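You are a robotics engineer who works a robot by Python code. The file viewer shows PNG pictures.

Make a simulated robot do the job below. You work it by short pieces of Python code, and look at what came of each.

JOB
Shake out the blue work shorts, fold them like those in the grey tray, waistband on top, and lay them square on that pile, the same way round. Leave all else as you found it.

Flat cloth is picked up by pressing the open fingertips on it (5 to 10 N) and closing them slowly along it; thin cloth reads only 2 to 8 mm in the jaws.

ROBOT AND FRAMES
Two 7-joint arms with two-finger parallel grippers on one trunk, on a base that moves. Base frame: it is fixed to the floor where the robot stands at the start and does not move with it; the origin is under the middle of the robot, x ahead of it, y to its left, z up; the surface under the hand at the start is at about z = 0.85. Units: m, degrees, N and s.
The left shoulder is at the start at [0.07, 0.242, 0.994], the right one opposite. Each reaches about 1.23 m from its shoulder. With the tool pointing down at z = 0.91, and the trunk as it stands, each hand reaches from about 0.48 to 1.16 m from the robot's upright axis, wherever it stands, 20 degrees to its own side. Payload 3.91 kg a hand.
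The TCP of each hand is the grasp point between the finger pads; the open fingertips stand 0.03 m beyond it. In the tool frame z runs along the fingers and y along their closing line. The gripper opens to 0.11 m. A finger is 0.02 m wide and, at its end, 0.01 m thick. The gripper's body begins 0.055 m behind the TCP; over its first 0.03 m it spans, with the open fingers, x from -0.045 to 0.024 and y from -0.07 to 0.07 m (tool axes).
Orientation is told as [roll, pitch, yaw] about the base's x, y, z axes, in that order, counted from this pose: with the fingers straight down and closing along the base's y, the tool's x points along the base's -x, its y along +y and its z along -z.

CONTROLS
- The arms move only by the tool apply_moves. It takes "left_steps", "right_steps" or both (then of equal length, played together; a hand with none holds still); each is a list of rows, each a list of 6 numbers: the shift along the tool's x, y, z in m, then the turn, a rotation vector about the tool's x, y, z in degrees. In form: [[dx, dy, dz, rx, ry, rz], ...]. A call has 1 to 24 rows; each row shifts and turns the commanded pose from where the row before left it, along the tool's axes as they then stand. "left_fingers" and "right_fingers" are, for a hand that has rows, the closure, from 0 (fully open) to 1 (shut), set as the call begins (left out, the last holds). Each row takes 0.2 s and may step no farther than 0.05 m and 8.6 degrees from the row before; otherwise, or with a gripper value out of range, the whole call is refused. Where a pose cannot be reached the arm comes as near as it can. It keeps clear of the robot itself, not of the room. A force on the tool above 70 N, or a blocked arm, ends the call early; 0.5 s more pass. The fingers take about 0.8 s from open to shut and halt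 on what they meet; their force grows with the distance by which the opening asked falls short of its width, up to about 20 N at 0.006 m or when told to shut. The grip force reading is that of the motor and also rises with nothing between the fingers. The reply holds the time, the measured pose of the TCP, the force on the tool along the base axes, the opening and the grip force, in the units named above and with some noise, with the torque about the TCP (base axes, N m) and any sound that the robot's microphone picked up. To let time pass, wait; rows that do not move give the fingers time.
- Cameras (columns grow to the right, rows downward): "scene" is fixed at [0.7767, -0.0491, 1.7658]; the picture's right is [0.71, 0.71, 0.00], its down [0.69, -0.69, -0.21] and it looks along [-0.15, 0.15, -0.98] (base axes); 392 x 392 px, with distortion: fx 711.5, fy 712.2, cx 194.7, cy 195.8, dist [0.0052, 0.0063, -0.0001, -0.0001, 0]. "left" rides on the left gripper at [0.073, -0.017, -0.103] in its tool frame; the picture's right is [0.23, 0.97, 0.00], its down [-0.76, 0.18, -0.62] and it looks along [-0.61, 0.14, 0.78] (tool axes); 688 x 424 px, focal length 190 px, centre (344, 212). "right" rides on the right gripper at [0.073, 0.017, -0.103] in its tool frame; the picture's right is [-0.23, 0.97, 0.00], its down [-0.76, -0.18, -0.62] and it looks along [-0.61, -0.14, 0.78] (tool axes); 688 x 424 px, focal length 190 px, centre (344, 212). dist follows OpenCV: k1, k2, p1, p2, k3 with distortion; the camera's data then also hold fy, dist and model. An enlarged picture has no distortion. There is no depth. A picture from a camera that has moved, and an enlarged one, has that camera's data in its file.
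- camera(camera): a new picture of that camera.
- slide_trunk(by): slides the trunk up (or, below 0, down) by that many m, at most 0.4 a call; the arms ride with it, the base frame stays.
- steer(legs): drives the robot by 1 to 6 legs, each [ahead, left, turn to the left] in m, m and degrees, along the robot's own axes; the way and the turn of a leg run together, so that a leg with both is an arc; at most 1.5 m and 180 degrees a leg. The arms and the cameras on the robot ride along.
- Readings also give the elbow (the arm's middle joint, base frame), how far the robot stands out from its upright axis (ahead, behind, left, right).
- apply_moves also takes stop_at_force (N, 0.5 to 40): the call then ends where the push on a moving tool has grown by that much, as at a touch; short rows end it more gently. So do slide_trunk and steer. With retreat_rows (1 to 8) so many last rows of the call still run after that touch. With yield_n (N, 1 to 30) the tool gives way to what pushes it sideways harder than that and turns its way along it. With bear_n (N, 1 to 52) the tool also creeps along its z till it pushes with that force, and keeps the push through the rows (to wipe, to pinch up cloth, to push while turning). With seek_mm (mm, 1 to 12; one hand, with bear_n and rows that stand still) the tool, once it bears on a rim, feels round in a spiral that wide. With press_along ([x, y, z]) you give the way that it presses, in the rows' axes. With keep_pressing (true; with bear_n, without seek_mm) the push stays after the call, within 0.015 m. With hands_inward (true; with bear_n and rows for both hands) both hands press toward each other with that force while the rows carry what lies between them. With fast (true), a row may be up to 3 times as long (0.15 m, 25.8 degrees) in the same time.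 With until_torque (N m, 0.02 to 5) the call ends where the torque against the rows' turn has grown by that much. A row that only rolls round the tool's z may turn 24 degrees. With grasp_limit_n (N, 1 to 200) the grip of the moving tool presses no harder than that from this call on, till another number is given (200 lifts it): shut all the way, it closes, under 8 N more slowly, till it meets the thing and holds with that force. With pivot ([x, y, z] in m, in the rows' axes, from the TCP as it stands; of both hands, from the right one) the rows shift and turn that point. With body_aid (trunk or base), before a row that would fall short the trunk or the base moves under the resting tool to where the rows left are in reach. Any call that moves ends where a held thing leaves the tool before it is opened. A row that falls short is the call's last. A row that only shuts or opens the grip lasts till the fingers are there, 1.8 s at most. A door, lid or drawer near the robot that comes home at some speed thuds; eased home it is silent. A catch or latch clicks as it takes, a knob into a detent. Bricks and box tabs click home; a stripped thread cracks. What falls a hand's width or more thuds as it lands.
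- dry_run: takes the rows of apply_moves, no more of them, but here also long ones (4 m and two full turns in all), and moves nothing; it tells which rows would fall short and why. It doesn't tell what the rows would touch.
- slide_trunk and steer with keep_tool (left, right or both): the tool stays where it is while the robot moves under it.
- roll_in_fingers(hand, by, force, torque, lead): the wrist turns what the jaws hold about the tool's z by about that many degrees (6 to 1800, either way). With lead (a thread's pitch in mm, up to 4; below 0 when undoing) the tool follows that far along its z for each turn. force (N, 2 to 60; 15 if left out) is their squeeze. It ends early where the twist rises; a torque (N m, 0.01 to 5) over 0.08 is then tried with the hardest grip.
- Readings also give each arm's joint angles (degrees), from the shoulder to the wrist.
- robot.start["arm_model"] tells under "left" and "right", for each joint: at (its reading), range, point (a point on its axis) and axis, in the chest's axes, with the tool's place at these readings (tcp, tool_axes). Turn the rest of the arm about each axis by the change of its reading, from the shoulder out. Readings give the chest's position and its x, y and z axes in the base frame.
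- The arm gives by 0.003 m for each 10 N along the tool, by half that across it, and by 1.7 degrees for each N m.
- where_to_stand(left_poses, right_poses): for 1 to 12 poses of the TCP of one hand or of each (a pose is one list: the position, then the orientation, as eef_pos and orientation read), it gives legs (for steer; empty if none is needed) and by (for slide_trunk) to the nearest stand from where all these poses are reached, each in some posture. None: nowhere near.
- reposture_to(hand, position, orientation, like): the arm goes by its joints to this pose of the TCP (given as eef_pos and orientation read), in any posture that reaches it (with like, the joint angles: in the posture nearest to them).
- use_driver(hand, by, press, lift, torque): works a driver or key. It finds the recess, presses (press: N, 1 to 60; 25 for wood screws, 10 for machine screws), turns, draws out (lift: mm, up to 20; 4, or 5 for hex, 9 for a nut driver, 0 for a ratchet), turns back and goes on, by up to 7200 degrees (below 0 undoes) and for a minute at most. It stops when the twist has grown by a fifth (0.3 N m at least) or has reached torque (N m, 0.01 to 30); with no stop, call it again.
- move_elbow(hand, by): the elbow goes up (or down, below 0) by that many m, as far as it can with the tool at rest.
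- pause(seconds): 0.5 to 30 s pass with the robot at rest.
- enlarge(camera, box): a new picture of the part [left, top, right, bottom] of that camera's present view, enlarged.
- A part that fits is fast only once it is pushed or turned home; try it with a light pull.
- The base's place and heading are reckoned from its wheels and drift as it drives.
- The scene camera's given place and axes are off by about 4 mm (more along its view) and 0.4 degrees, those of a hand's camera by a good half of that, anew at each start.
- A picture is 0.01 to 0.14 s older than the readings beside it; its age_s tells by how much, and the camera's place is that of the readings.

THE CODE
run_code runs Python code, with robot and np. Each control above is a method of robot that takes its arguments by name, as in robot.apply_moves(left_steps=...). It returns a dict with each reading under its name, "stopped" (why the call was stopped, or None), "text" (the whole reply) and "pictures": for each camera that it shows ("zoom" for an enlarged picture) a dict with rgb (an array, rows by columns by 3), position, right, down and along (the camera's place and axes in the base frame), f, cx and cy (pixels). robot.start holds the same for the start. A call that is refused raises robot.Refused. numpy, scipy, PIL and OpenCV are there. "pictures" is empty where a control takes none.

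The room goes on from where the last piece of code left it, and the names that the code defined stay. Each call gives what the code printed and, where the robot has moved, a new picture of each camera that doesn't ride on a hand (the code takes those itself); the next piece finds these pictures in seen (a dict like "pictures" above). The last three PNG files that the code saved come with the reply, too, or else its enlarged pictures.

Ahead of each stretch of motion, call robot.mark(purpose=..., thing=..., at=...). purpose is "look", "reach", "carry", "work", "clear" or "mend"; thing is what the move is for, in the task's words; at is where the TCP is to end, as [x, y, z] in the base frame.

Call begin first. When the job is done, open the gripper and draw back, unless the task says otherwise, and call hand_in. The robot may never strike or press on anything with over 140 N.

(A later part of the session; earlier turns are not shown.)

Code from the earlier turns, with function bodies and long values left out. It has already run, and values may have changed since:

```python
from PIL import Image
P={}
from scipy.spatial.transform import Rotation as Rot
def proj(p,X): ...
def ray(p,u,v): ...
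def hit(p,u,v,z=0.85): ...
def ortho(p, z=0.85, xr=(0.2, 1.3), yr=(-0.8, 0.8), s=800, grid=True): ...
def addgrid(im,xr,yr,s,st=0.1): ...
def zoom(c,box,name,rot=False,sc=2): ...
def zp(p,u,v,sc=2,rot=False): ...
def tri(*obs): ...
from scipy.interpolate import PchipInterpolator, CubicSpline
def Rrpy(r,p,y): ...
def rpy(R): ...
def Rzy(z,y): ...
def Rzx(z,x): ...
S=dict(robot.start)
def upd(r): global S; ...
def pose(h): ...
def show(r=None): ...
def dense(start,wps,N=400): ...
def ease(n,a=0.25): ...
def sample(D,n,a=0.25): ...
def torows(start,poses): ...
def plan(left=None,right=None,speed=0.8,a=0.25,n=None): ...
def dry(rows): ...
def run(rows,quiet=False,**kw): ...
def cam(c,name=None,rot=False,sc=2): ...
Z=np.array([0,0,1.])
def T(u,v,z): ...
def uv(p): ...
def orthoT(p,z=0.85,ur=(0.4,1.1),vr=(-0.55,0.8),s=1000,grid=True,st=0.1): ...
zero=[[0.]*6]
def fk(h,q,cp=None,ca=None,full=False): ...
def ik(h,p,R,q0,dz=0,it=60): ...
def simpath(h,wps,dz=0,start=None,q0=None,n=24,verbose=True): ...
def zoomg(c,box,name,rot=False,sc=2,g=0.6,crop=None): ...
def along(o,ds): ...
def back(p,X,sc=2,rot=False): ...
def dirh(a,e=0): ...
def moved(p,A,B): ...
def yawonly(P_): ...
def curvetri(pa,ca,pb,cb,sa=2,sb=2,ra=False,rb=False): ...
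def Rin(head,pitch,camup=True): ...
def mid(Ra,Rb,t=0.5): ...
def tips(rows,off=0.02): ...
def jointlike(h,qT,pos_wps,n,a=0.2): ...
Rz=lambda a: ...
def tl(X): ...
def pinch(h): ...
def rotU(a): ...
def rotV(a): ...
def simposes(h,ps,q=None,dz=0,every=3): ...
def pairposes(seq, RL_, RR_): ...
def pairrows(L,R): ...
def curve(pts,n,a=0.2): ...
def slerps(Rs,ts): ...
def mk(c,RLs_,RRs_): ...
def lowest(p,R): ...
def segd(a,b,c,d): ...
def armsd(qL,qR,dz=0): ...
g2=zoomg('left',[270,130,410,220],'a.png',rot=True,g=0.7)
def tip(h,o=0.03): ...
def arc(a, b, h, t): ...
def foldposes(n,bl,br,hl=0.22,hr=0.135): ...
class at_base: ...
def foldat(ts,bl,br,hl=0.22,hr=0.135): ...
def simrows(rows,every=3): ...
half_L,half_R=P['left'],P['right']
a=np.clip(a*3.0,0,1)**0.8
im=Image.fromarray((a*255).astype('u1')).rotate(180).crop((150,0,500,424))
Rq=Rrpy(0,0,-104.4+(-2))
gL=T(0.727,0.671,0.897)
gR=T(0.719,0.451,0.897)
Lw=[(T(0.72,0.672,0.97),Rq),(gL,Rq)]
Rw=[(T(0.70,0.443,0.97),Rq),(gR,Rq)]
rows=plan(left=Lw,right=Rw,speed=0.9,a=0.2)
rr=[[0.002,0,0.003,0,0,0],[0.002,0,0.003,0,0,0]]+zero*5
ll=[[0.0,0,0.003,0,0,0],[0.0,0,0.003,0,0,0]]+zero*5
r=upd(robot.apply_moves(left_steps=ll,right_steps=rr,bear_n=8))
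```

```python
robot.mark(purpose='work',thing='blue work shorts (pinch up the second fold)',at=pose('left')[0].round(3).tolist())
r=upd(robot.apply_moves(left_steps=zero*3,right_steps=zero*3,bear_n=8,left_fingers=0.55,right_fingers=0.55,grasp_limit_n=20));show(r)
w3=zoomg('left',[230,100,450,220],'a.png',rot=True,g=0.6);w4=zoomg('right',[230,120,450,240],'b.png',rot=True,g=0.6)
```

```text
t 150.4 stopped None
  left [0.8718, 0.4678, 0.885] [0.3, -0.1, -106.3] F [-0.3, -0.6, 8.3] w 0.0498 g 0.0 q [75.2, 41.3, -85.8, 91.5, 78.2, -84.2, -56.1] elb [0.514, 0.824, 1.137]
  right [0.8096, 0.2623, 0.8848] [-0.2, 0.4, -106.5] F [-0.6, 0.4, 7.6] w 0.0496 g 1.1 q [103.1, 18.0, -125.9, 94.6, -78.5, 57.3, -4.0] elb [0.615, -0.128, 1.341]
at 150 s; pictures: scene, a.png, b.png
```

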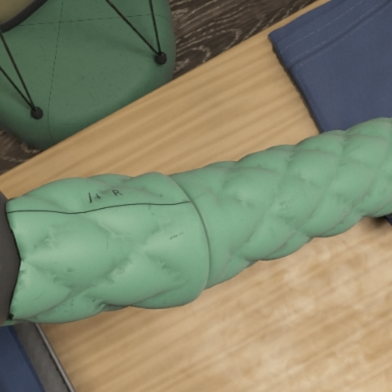

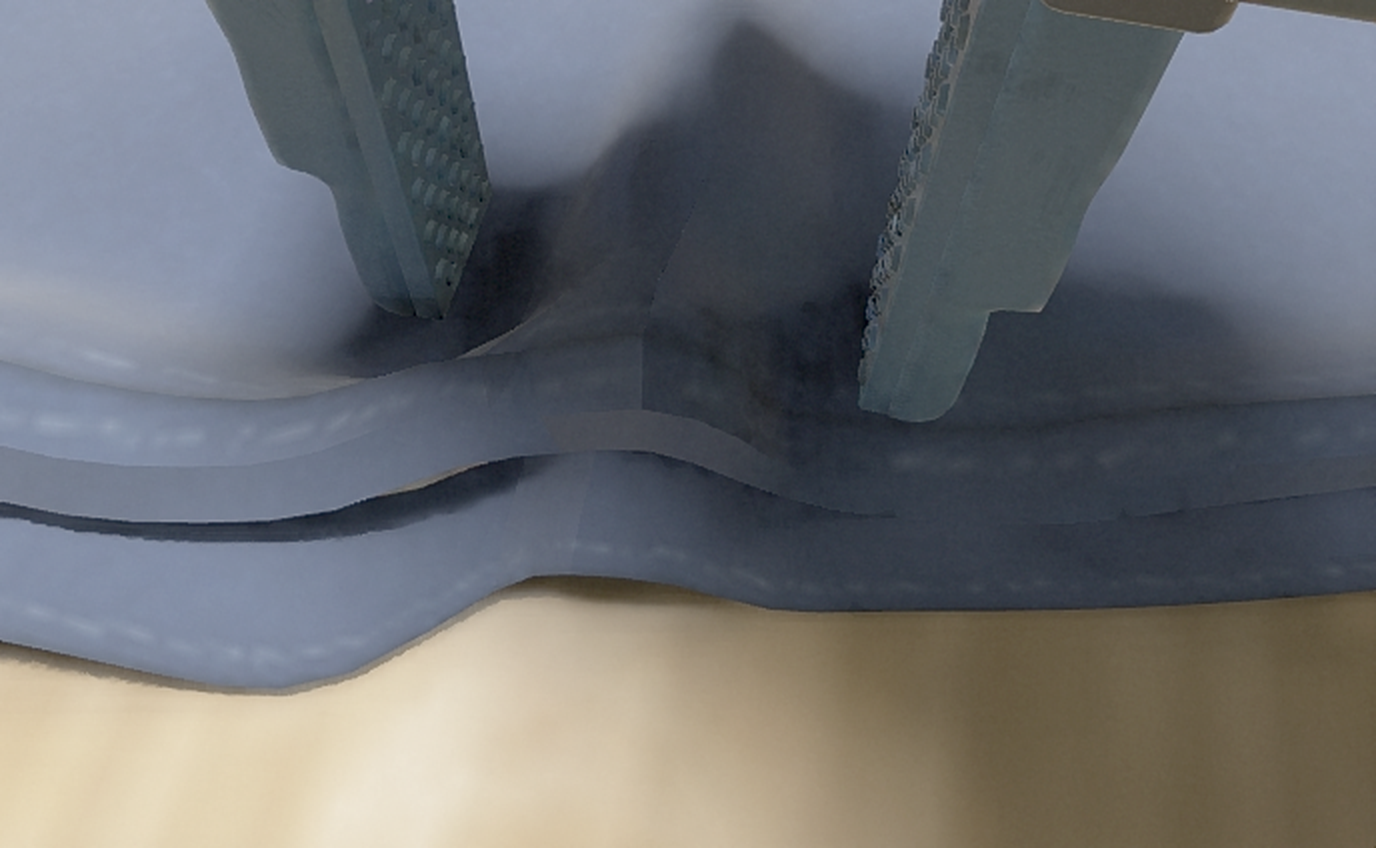

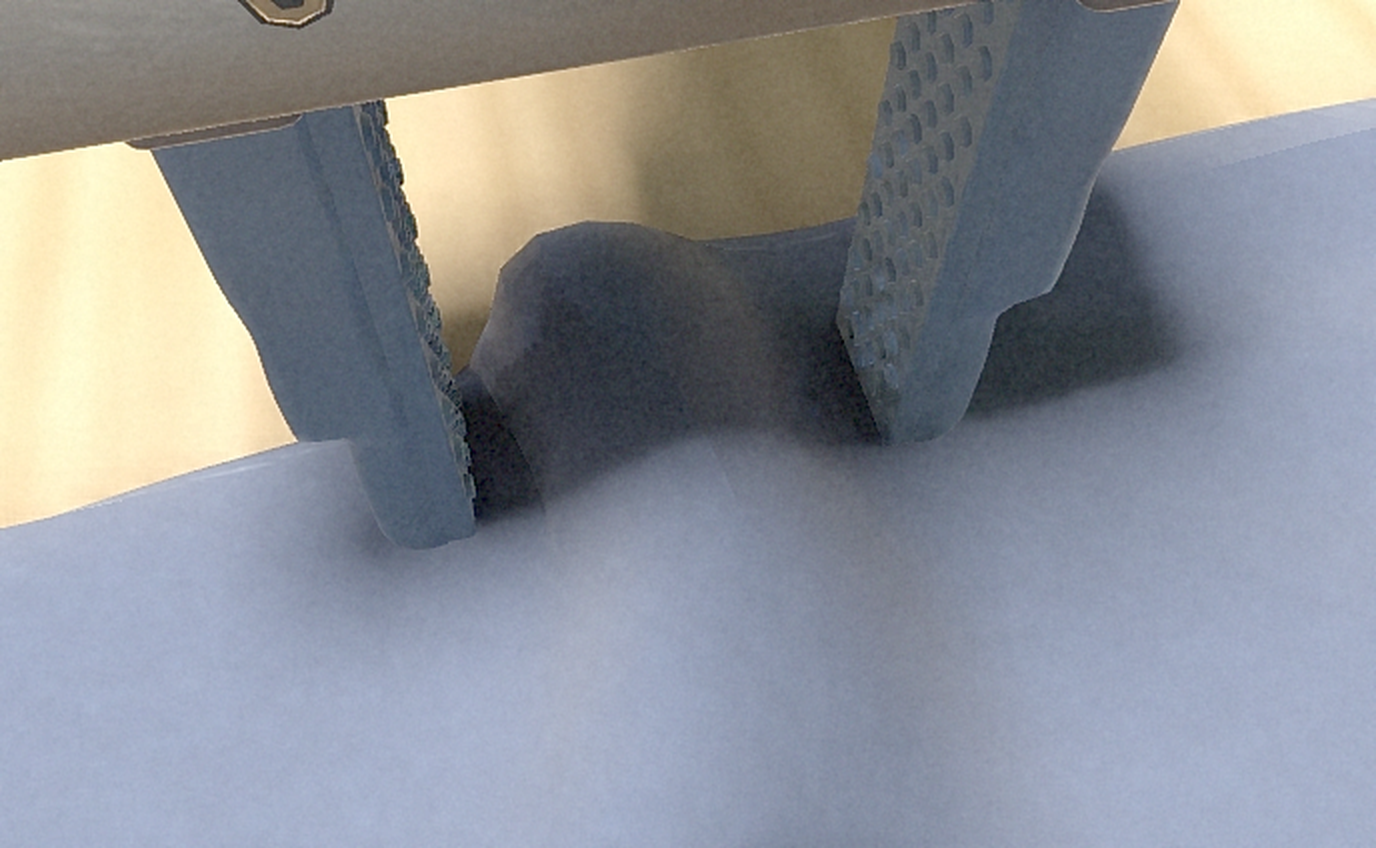

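```python
r=upd(robot.apply_moves(left_steps=zero*6,right_steps=zero*6,bear_n=8,left_fingers=1.0,right_fingers=1.0,grasp_limit_n=20));show(r)
w5=zoomg('left',[230,100,450,220],'a.png',rot=True,g=0.6);w6=zoomg('right',[230,120,450,240],'b.png',rot=True,g=0.6);cam('left','l.png',True)
```

```text
t 153.0 stopped None
  left [0.8716, 0.4676, 0.8852] [0.2, 0.1, -106.4] F [0.6, -1.9, 8.1] w 0.0115 g 20.3 q [75.2, 41.3, -85.7, 91.6, 78.1, -84.4, -56.2] elb [0.514, 0.824, 1.137]
  right [0.8107, 0.2619, 0.8851] [0.0, 0.3, -106.5] F [0.0, 0.2, 7.8] w 0.0078 g 14.2 q [103.1, 17.9, -125.9, 94.6, -78.7, 57.3, -3.8] elb [0.615, -0.128, 1.342]
at 153 s; pictures: scene, a.png, b.png, l.png
```

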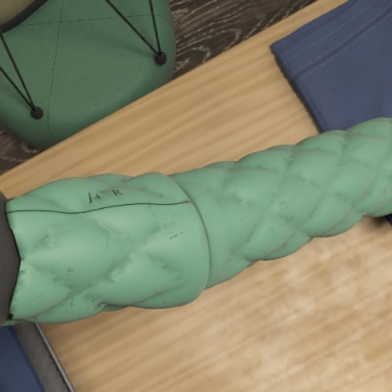

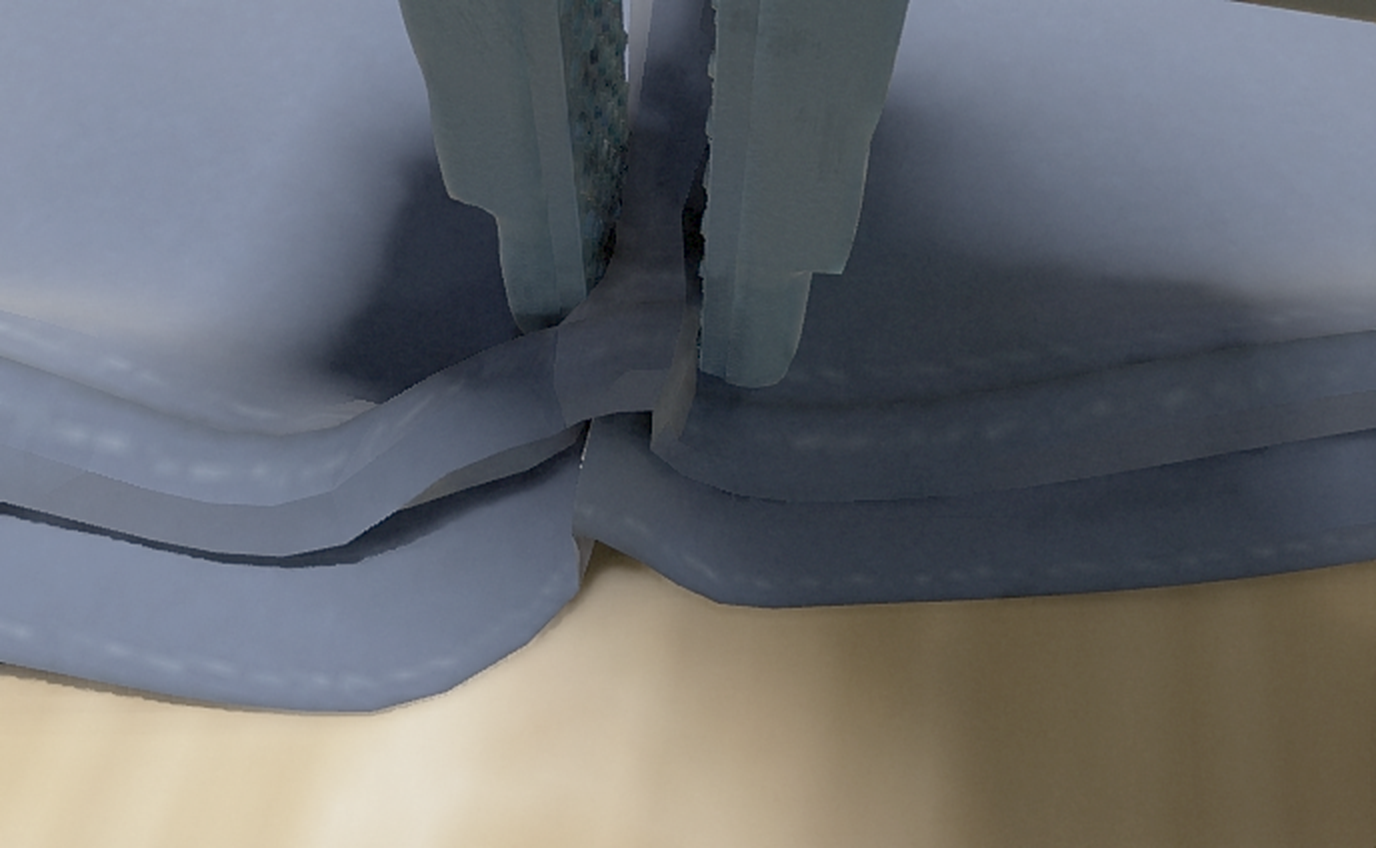

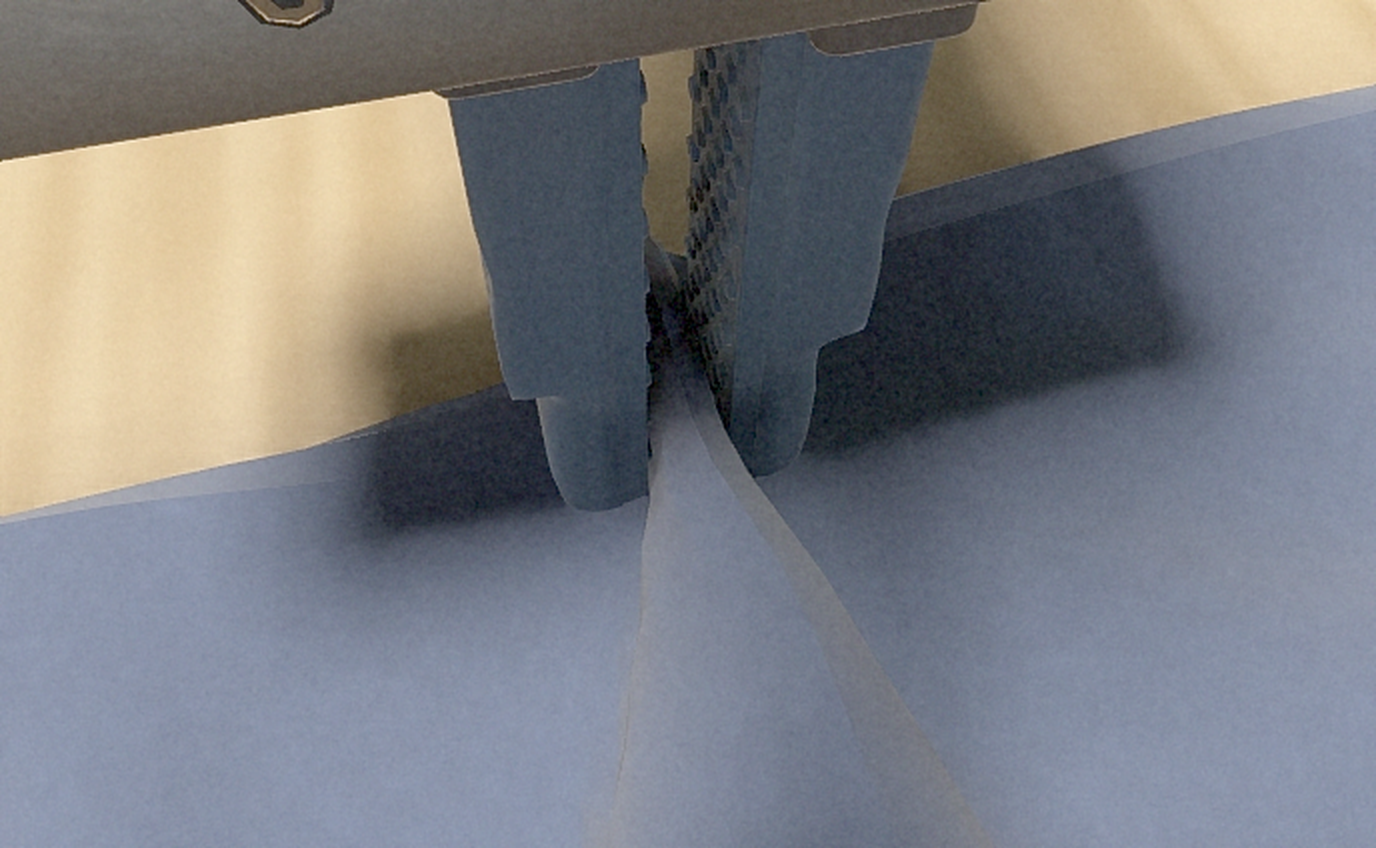

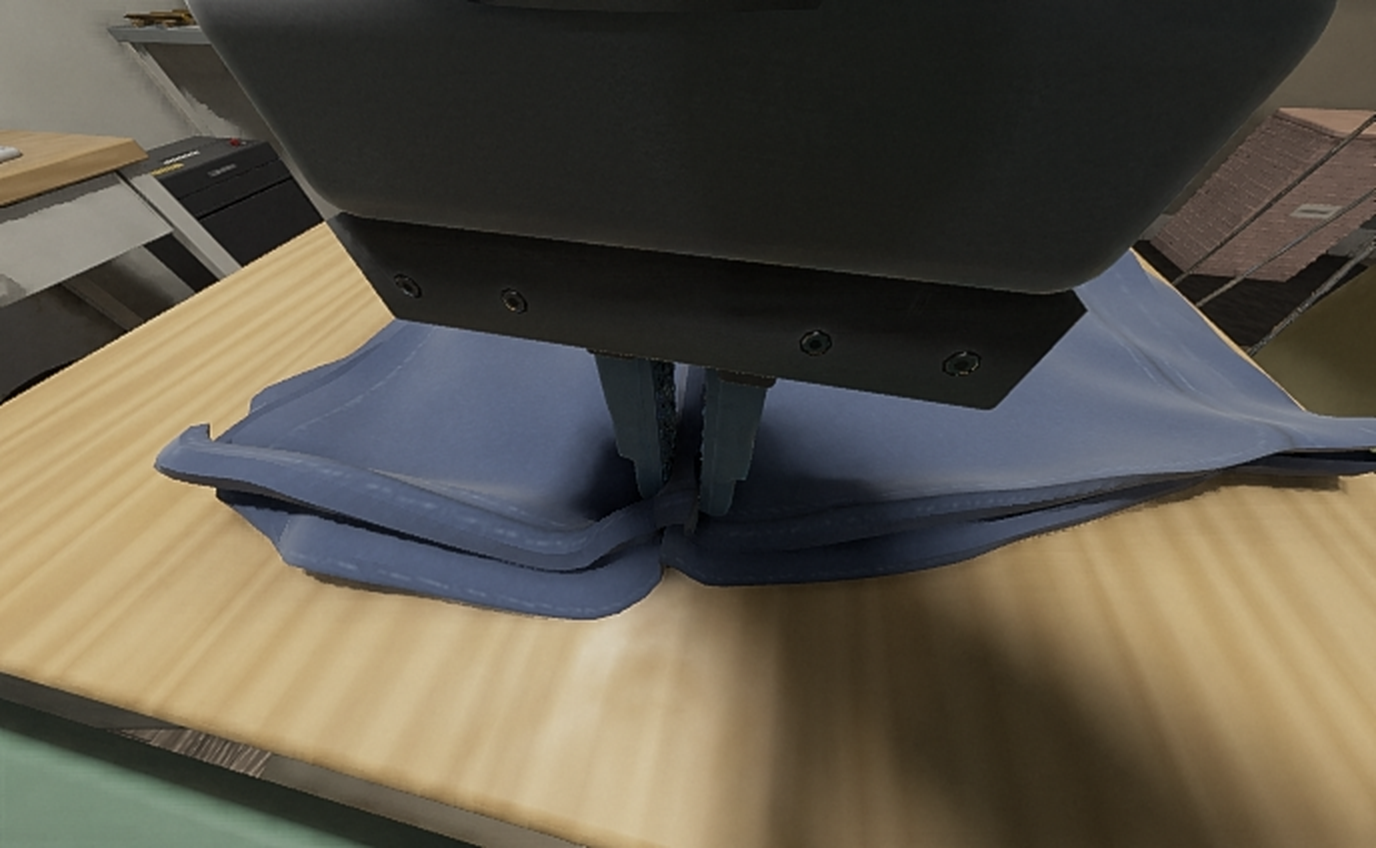

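```python
pl,Rl=pose('left');pr,Rr=pose('right')
robot.mark(purpose='work',thing='blue work shorts (fold in half by lifting the middle)',at=(pl+0.32*Z).round(3).tolist())
run(plan(left=[(pl+0.08*Z,Rl)],right=[(pr+0.08*Z,Rr)],speed=0.35),left_fingers=1.0,right_fingers=1.0,grasp_limit_n=200)
cam('left','l.png',True);cam('right','r.png',True);w7=zoomg('left',[230,60,450,220],'a.png',rot=True,g=0.6)
```

```text
t 154.9 stopped None
  left [0.8718, 0.4683, 0.9613] [0.0, 0.1, -106.4] F [0.1, -1.7, -1.2] w 0.0086 g 13.6 q [79.4, 42.2, -83.8, 93.8, 81.6, -89.3, -55.4] elb [0.516, 0.831, 1.17]
  right [0.8108, 0.2621, 0.9615] [-0.1, 0.3, -106.6] F [0.1, 0.7, -0.4] w 0.0073 g 13.8 q [108.1, 19.6, -123.4, 96.9, -74.9, 61.5, -4.7] elb [0.601, -0.142, 1.386]
at 155 s; pictures: scene, l.png, r.png, a.png
```

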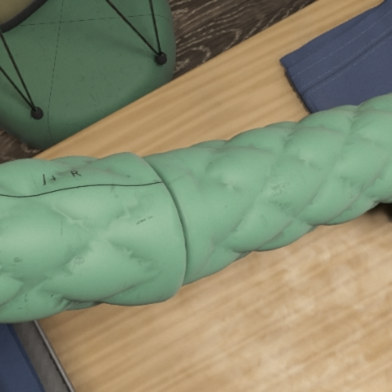

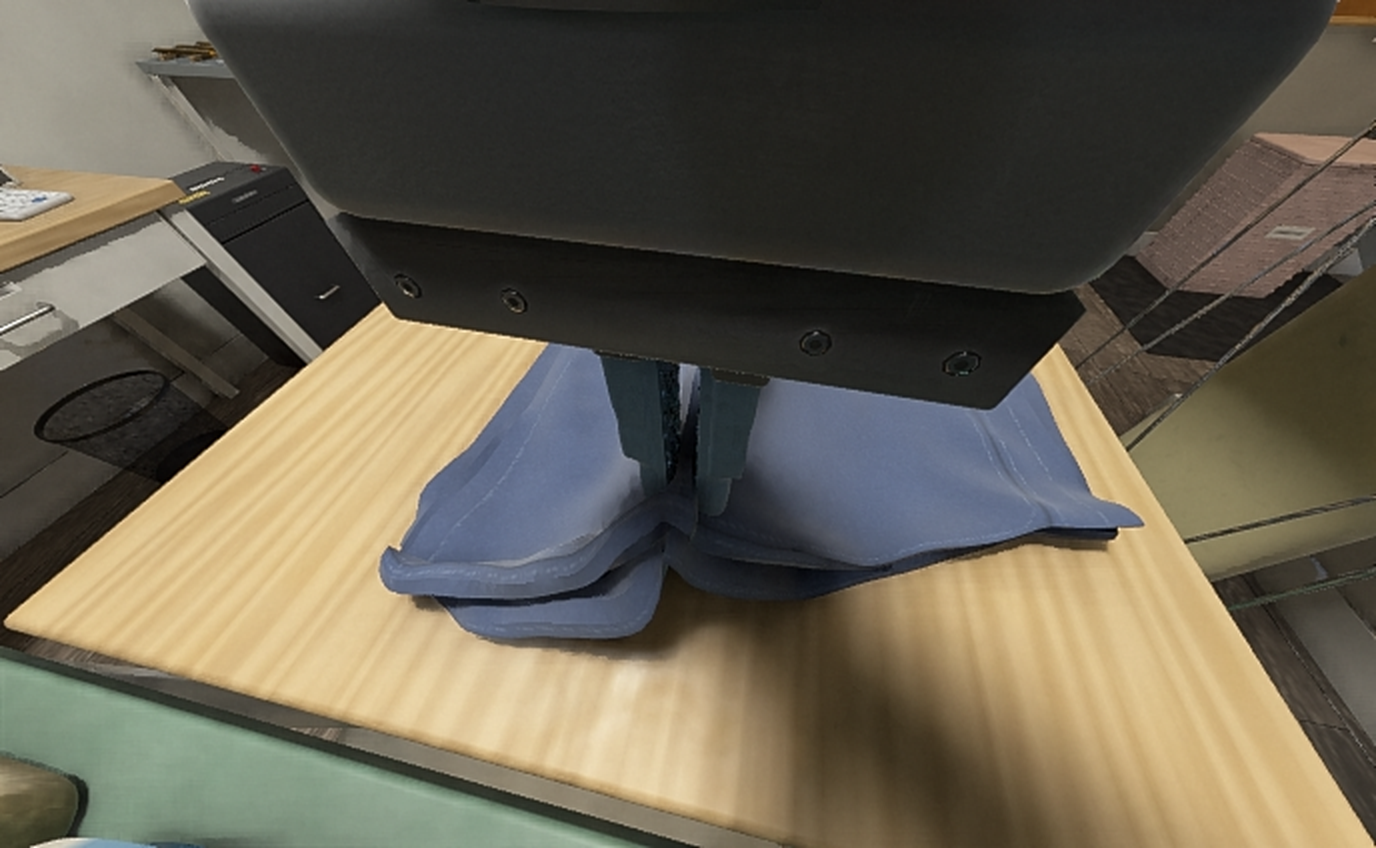

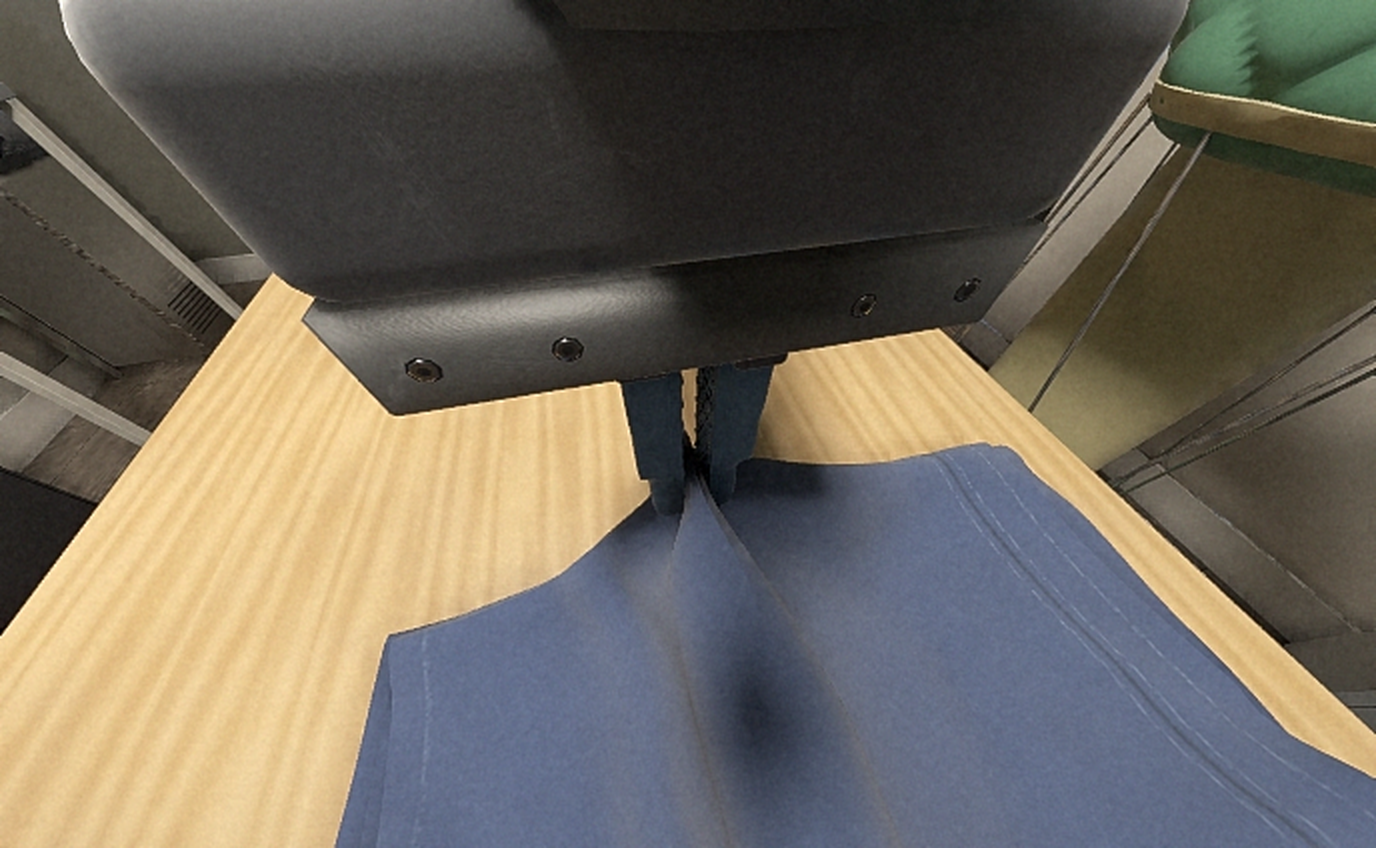

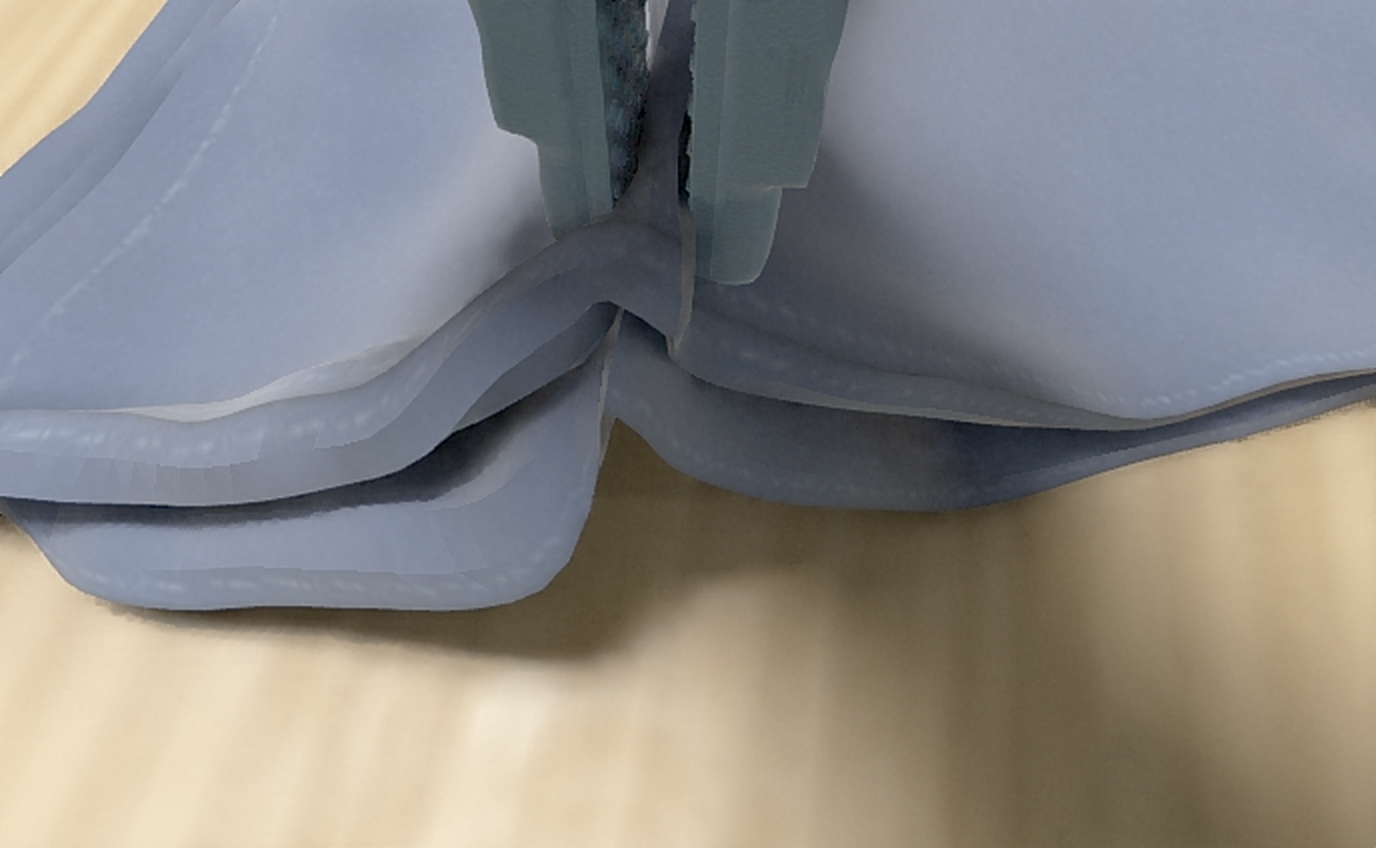

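```python
tl_,tr_=tip('left'),tip('right');sep=np.linalg.norm(tl_-tr_);print(uv(tl_),uv(tr_),sep)
d=(tl_-tr_)/sep;pd0=np.degrees(np.arctan2(d[1],d[0]));print('pair dir',pd0)
SEP=sep-0.002
Rq0L,Rq0R=pose('left')[1],pose('right')[1]
def pairpose(c,pd,tilt=0):
    # c: centre of fingertips; pd: heading of right->left; tilt: tips trail to the waist side
    dd=dirh(pd);R=Rot.from_rotvec(dd*np.radians(tilt)).as_matrix()@Rrpy(0,0,pd-180)
    return (c+dd*SEP/2-0.03*R[:,2],R),(c-dd*SEP/2-0.03*R[:,2],R)
print(uv(pairpose(T(0.686,-0.29,0.9),-14.4,35)[0][1][:,2]),rpy(pairpose(tl_,pd0)[0][1]))
B0=np.array(S['robot x, y, heading'])
def to_base0(B1,c,pd):
    M=Rz(B0[2]-B1[2]);return np.array([*B0[:2],0])+M@(c-T(B1[0],B1[1],0)),pd+B0[2]-B1[2]
for B1 in[(0.02,0.0,-25),(0.02,-0.08,-18),(0.02,-0.15,-12),(0.0,-0.1,-30)]:
    c1_,pd1=to_base0(B1,T(0.686,0.03,1.18),-14.4);print(B1,uv(c1_),round(pd1))
    qL=S['left_joint angles'];qR=S['right_joint angles'];c0=(tl_+tr_)/2
    for t in np.linspace(0,1,10):
        a,b=pairpose(c0+(c1_-c0)*t,pd0+(pd1-pd0)*t);qL,e1,A=ik('left',*a,qL);qR,e2,B=ik('right',*b,qR)
    print('  start %.3f %.3f d %.3f'%(e1,e2,armsd(qL,qR)),qL.round(0),qR.round(0))
    with at_base(*B1):
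        for t in np.linspace(0,1,10):
            a,b=pairpose(T(0.686,0.03-0.32*t,1.18-0.28*t),-14.4,38*t);qL,e1,A=ik('left',*a,qL);qR,e2,B=ik('right',*b,qR)
        print('  end %.3f %.3f d %.3f'%(e1,e2,armsd(qL,qR)),qL.round(0),qR.round(0),uv(A[3]).round(2),uv(B[3]).round(2))
```

```text
[0.728  0.6704 0.9313] [0.7201 0.4557 0.9315] 0.21492885007972157
pair dir 73.50638886927511
[ 0.      0.5736 -0.8192] [   0.            0.         -106.49361113]
(0.02, 0.0, -25) [0.5563 0.56   1.18  ] 11
  start 0.000 0.000 d 0.196 [ 107.   43.  -96.  104.  104.  -93. -109.] [ 126.   15. -108.  115.  -60.   70.   79.]
  end 0.000 0.000 d 0.201 [  96.  -10. -123.   60.  103. -101. -105.] [  88.   63. -108.  120.  -68.   48.   31.] [0.63 0.   1.27] [ 0.24 -0.76  1.22]
(0.02, -0.08, -18) [0.5648 0.5619 1.18  ] 4
  start 0.000 0.000 d 0.185 [ 107.   41.  -95.  102.  103.  -93. -116.] [ 126.   13. -108.  114.  -59.   70.   85.]
  end 0.000 0.000 d 0.201 [  97.  -10. -122.   65.  101. -100. -106.] [  89.   65. -110.  126.  -76.   43.   44.] [ 0.63 -0.    1.28] [ 0.3  -0.82  1.23]
(0.02, -0.15, -12) [0.5794 0.566  1.18  ] -2
  start 0.000 0.000 d 0.171 [ 107.   40.  -95.  100.  103.  -93. -122.] [ 126.   12. -108.  111.  -59.   70.   90.]
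  end 0.000 0.000 d 0.199 [  97.  -11. -121.   69.   98.  -99. -107.] [  89.   66. -112.  130.  -84.   39.   57.] [ 0.61 -0.01  1.29] [ 0.37 -0.86  1.23]
(0.0, -0.1, -30) [0.4937 0.7066 1.18  ] 16
  start 0.000 0.000 d 0.185 [ 110.   58.  -98.  107.  102.  -95. -116.] [ 126.   -1. -105.  103.  -56.   70.   77.]
  end 0.000 0.000 d 0.206 [  98.    7. -123.   76.  100.  -99. -101.] [  89.   46. -108.  118.  -72.   44.   42.] [0.67 0.   1.3 ] [ 0.29 -0.81  1.22]
at 155 s; pictures: none, as the robot has not moved
```

```python
B1=(0.02,-0.05,-22)
c1_,pd1=to_base0(B1,T(0.686,0.035,1.18),-14.4);c0=(tl_+tr_)/2;print(uv(c1_),pd1)
n=22;ts=ease(n,0.2)
fz=PchipInterpolator([0,0.4,0.6,1],[0,0.8,0.96,1]);fs=PchipInterpolator([0,0.35,0.5,1],[0,0.0,0.12,1])
L=[];R=[]
for t in ts:
    s=float(fs(t));c=c0+(c1_-c0)*s;c[2]=c0[2]+(c1_[2]-c0[2])*float(fz(t))
    a,b=pairpose(c,pd0+(pd1-pd0)*s);L.append(a);R.append(b)
rows=pairrows(L,R);print(np.linalg.norm(np.array(rows['left_steps'])[:,3:],axis=1).max(),np.linalg.norm(np.array(rows['left_steps'])[:,:3],axis=1).max())
r=dry(rows)
if 'every row' in r['text']:
    robot.mark(purpose='work',thing='blue work shorts (fold in half by lifting the middle)',at=L[-1][0].round(3).tolist())
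    run(rows)
    cam('left','l.png',True);cam('right','r.png',True);w8=zoomg('left',[250,0,440,220],'a.png',rot=True,g=0.6)
```

```text
[0.551  0.5797 1.18  ] 7.9
7.839169913227778 0.03256193637291549
n 22 every row is in reach
t 160.2 stopped None
  left [0.7829, 0.439, 1.21] [0.1, 0.0, -172.0] F [-0.7, -0.4, -1.7] w 0.0078 g 11.9 q [95.0, 44.2, -78.5, 105.0, 97.0, -103.2, -110.3] elb [0.508, 0.846, 1.288]
  right [0.5718, 0.4099, 1.2089] [0.1, 0.0, -172.0] F [0.7, 0.0, -1.3] w 0.0071 g 13.7 q [137.7, 7.9, -117.1, 114.2, -48.7, 60.0, 75.3] elb [0.476, -0.032, 1.632]
at 162 s; pictures: scene, l.png, r.png, a.png
```

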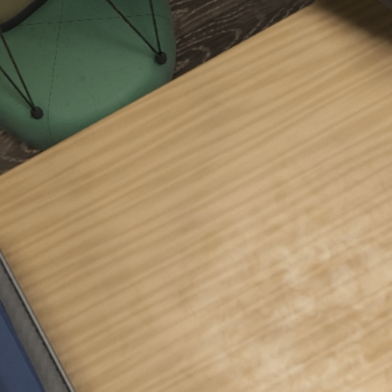

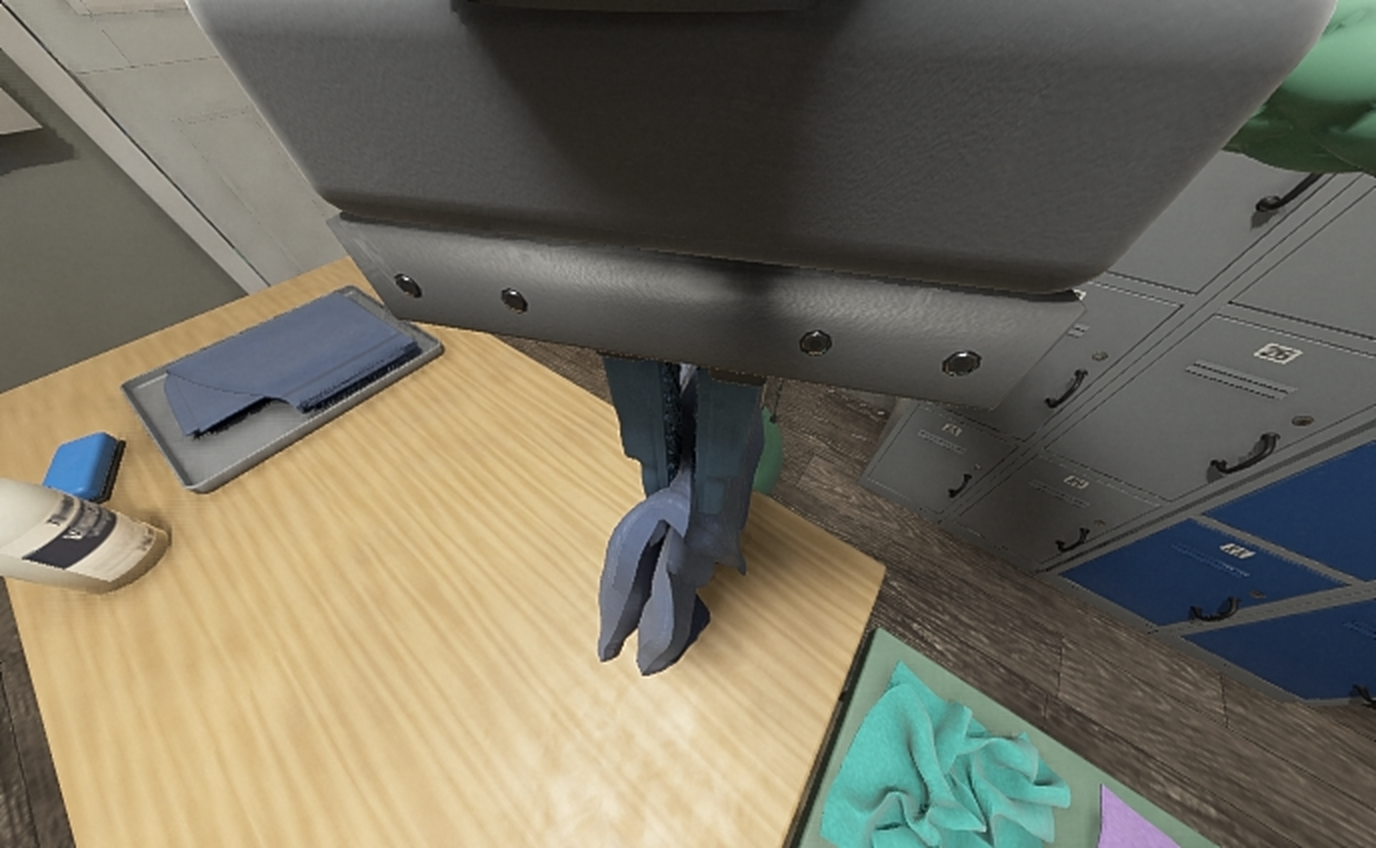

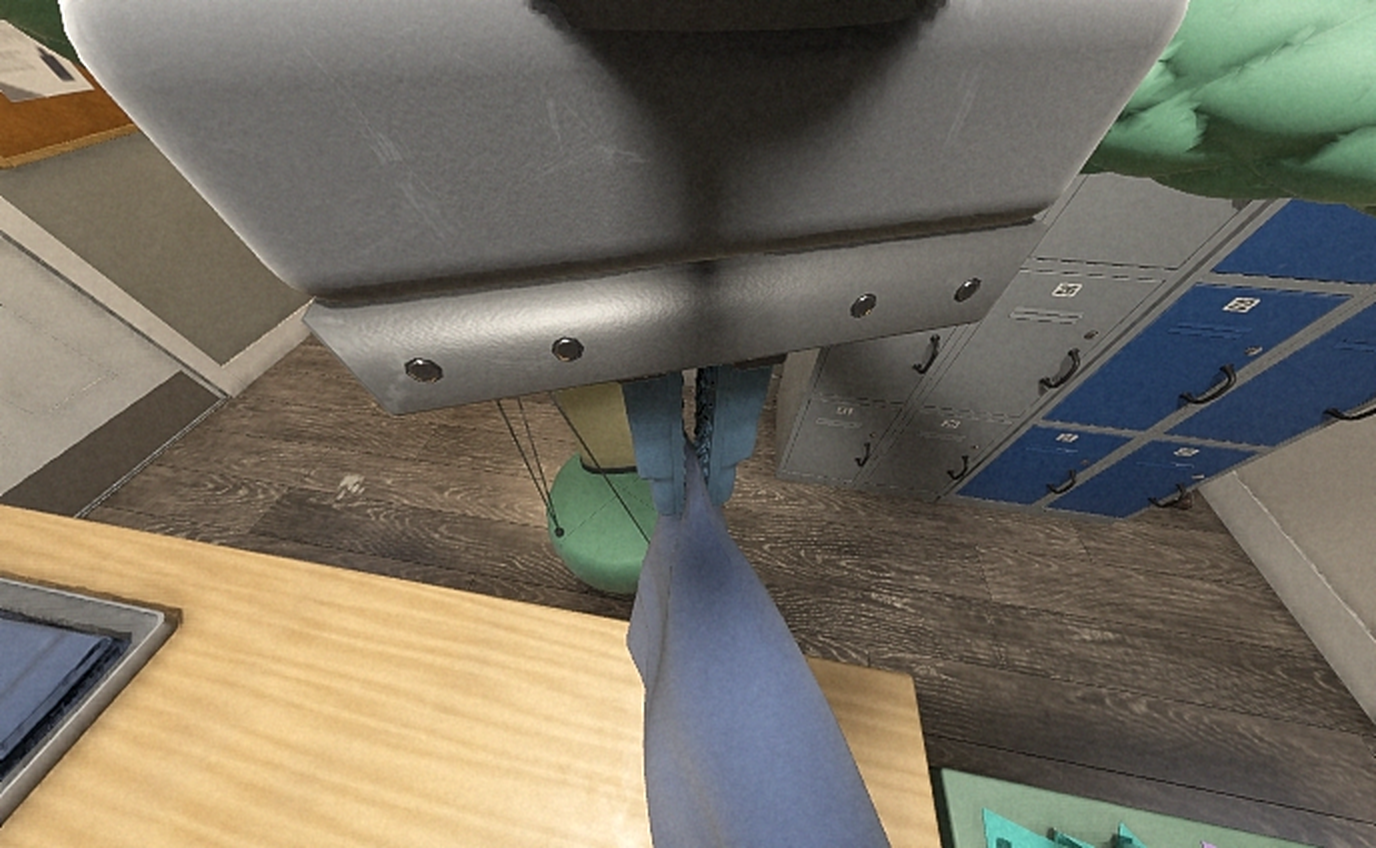

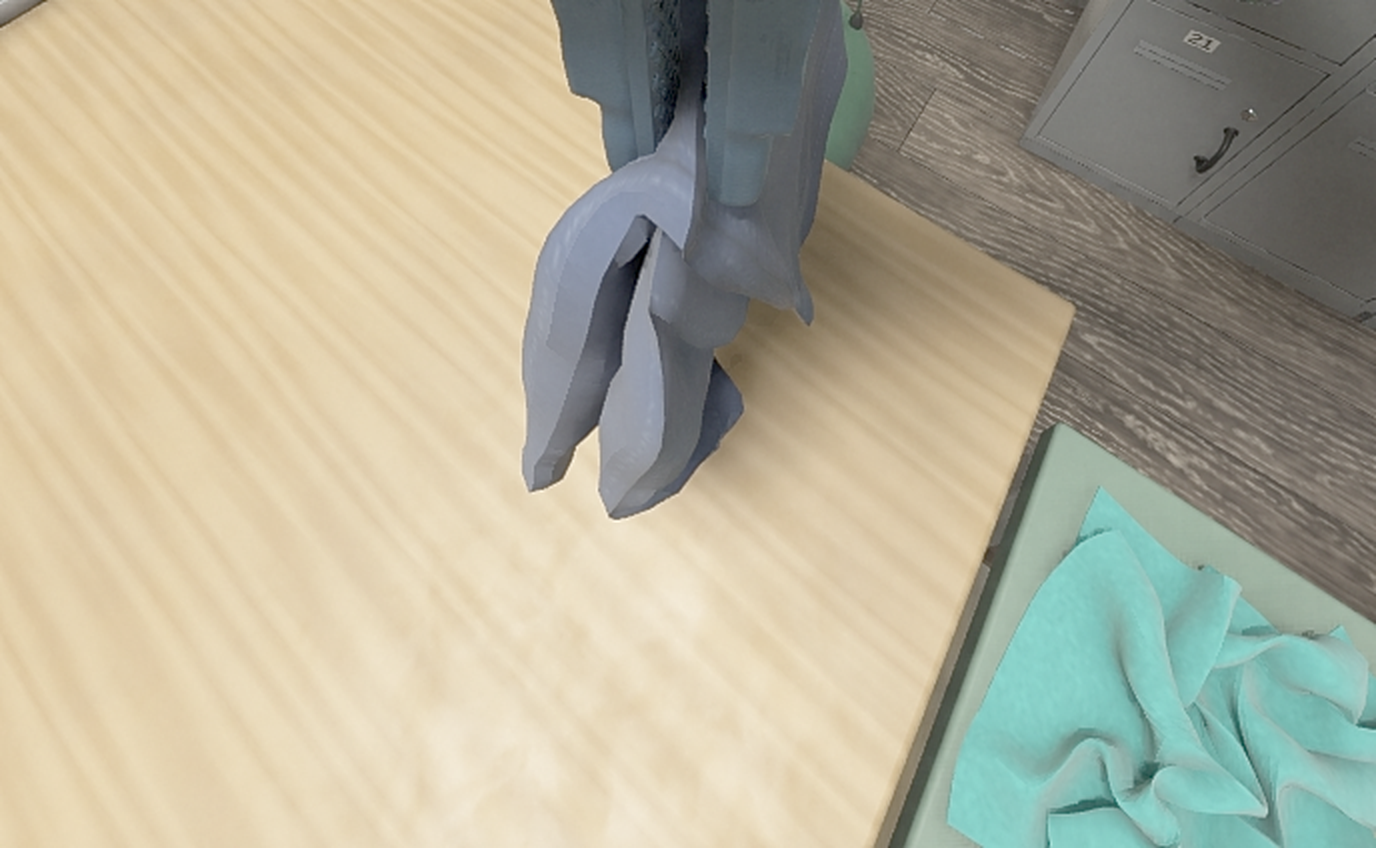

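```python
B0=np.array(S['robot x, y, heading'])
dd=(Rz(-B0[2])@(T(B1[0],B1[1],0)-np.array([*B0[:2],0])))[:2];thd=B1[2]-B0[2];t_=np.radians(thd)
Vm=np.array([[np.sin(t_),-(1-np.cos(t_))],[1-np.cos(t_),np.sin(t_)]])/t_
al=np.linalg.solve(Vm,dd);print(dd,al,thd)
robot.mark(purpose='carry',thing='folded blue work shorts',at=T(0.793,0.035,1.21).round(3).tolist())
r=upd(robot.steer(legs=[[float(al[0]),float(al[1]),float(thd)]]));show(r);print(S['robot x, y, heading'],uv(tip('left')),uv(tip('right')))
cam('left','l.png',True);cam('right','r.png',True);cam('scene')
orthoT(P['left'],0.878,(0.45,1.0),(-0.45,0.15),1800,st=0.05).save('o.png')
```

```text
[-0.02444432 -0.30197911] [ 0.03463145 -0.30291435] -22.3
t 164.5 stopped None
  left [0.7747, -0.1615, 1.2102] [0.1, 0.0, 166.0] F [-1.1, -0.6, -1.3] w 0.0076 g 11.4 q [95.0, 44.3, -78.5, 105.0, 97.0, -103.2, -110.3] elb [0.672, 0.319, 1.288]
  right [0.5684, -0.1093, 1.2092] [0.0, 0.0, 166.0] F [0.2, -0.7, -0.9] w 0.0071 g 13.1 q [137.7, 7.8, -117.1, 114.1, -48.7, 60.0, 75.3] elb [0.314, -0.482, 1.632]
[0.0034, -0.0547, -22.0] [0.7905 0.0362 1.1802] [0.5777 0.0355 1.1792]
at 167 s; pictures: scene, l.png, r.png, o.png
```

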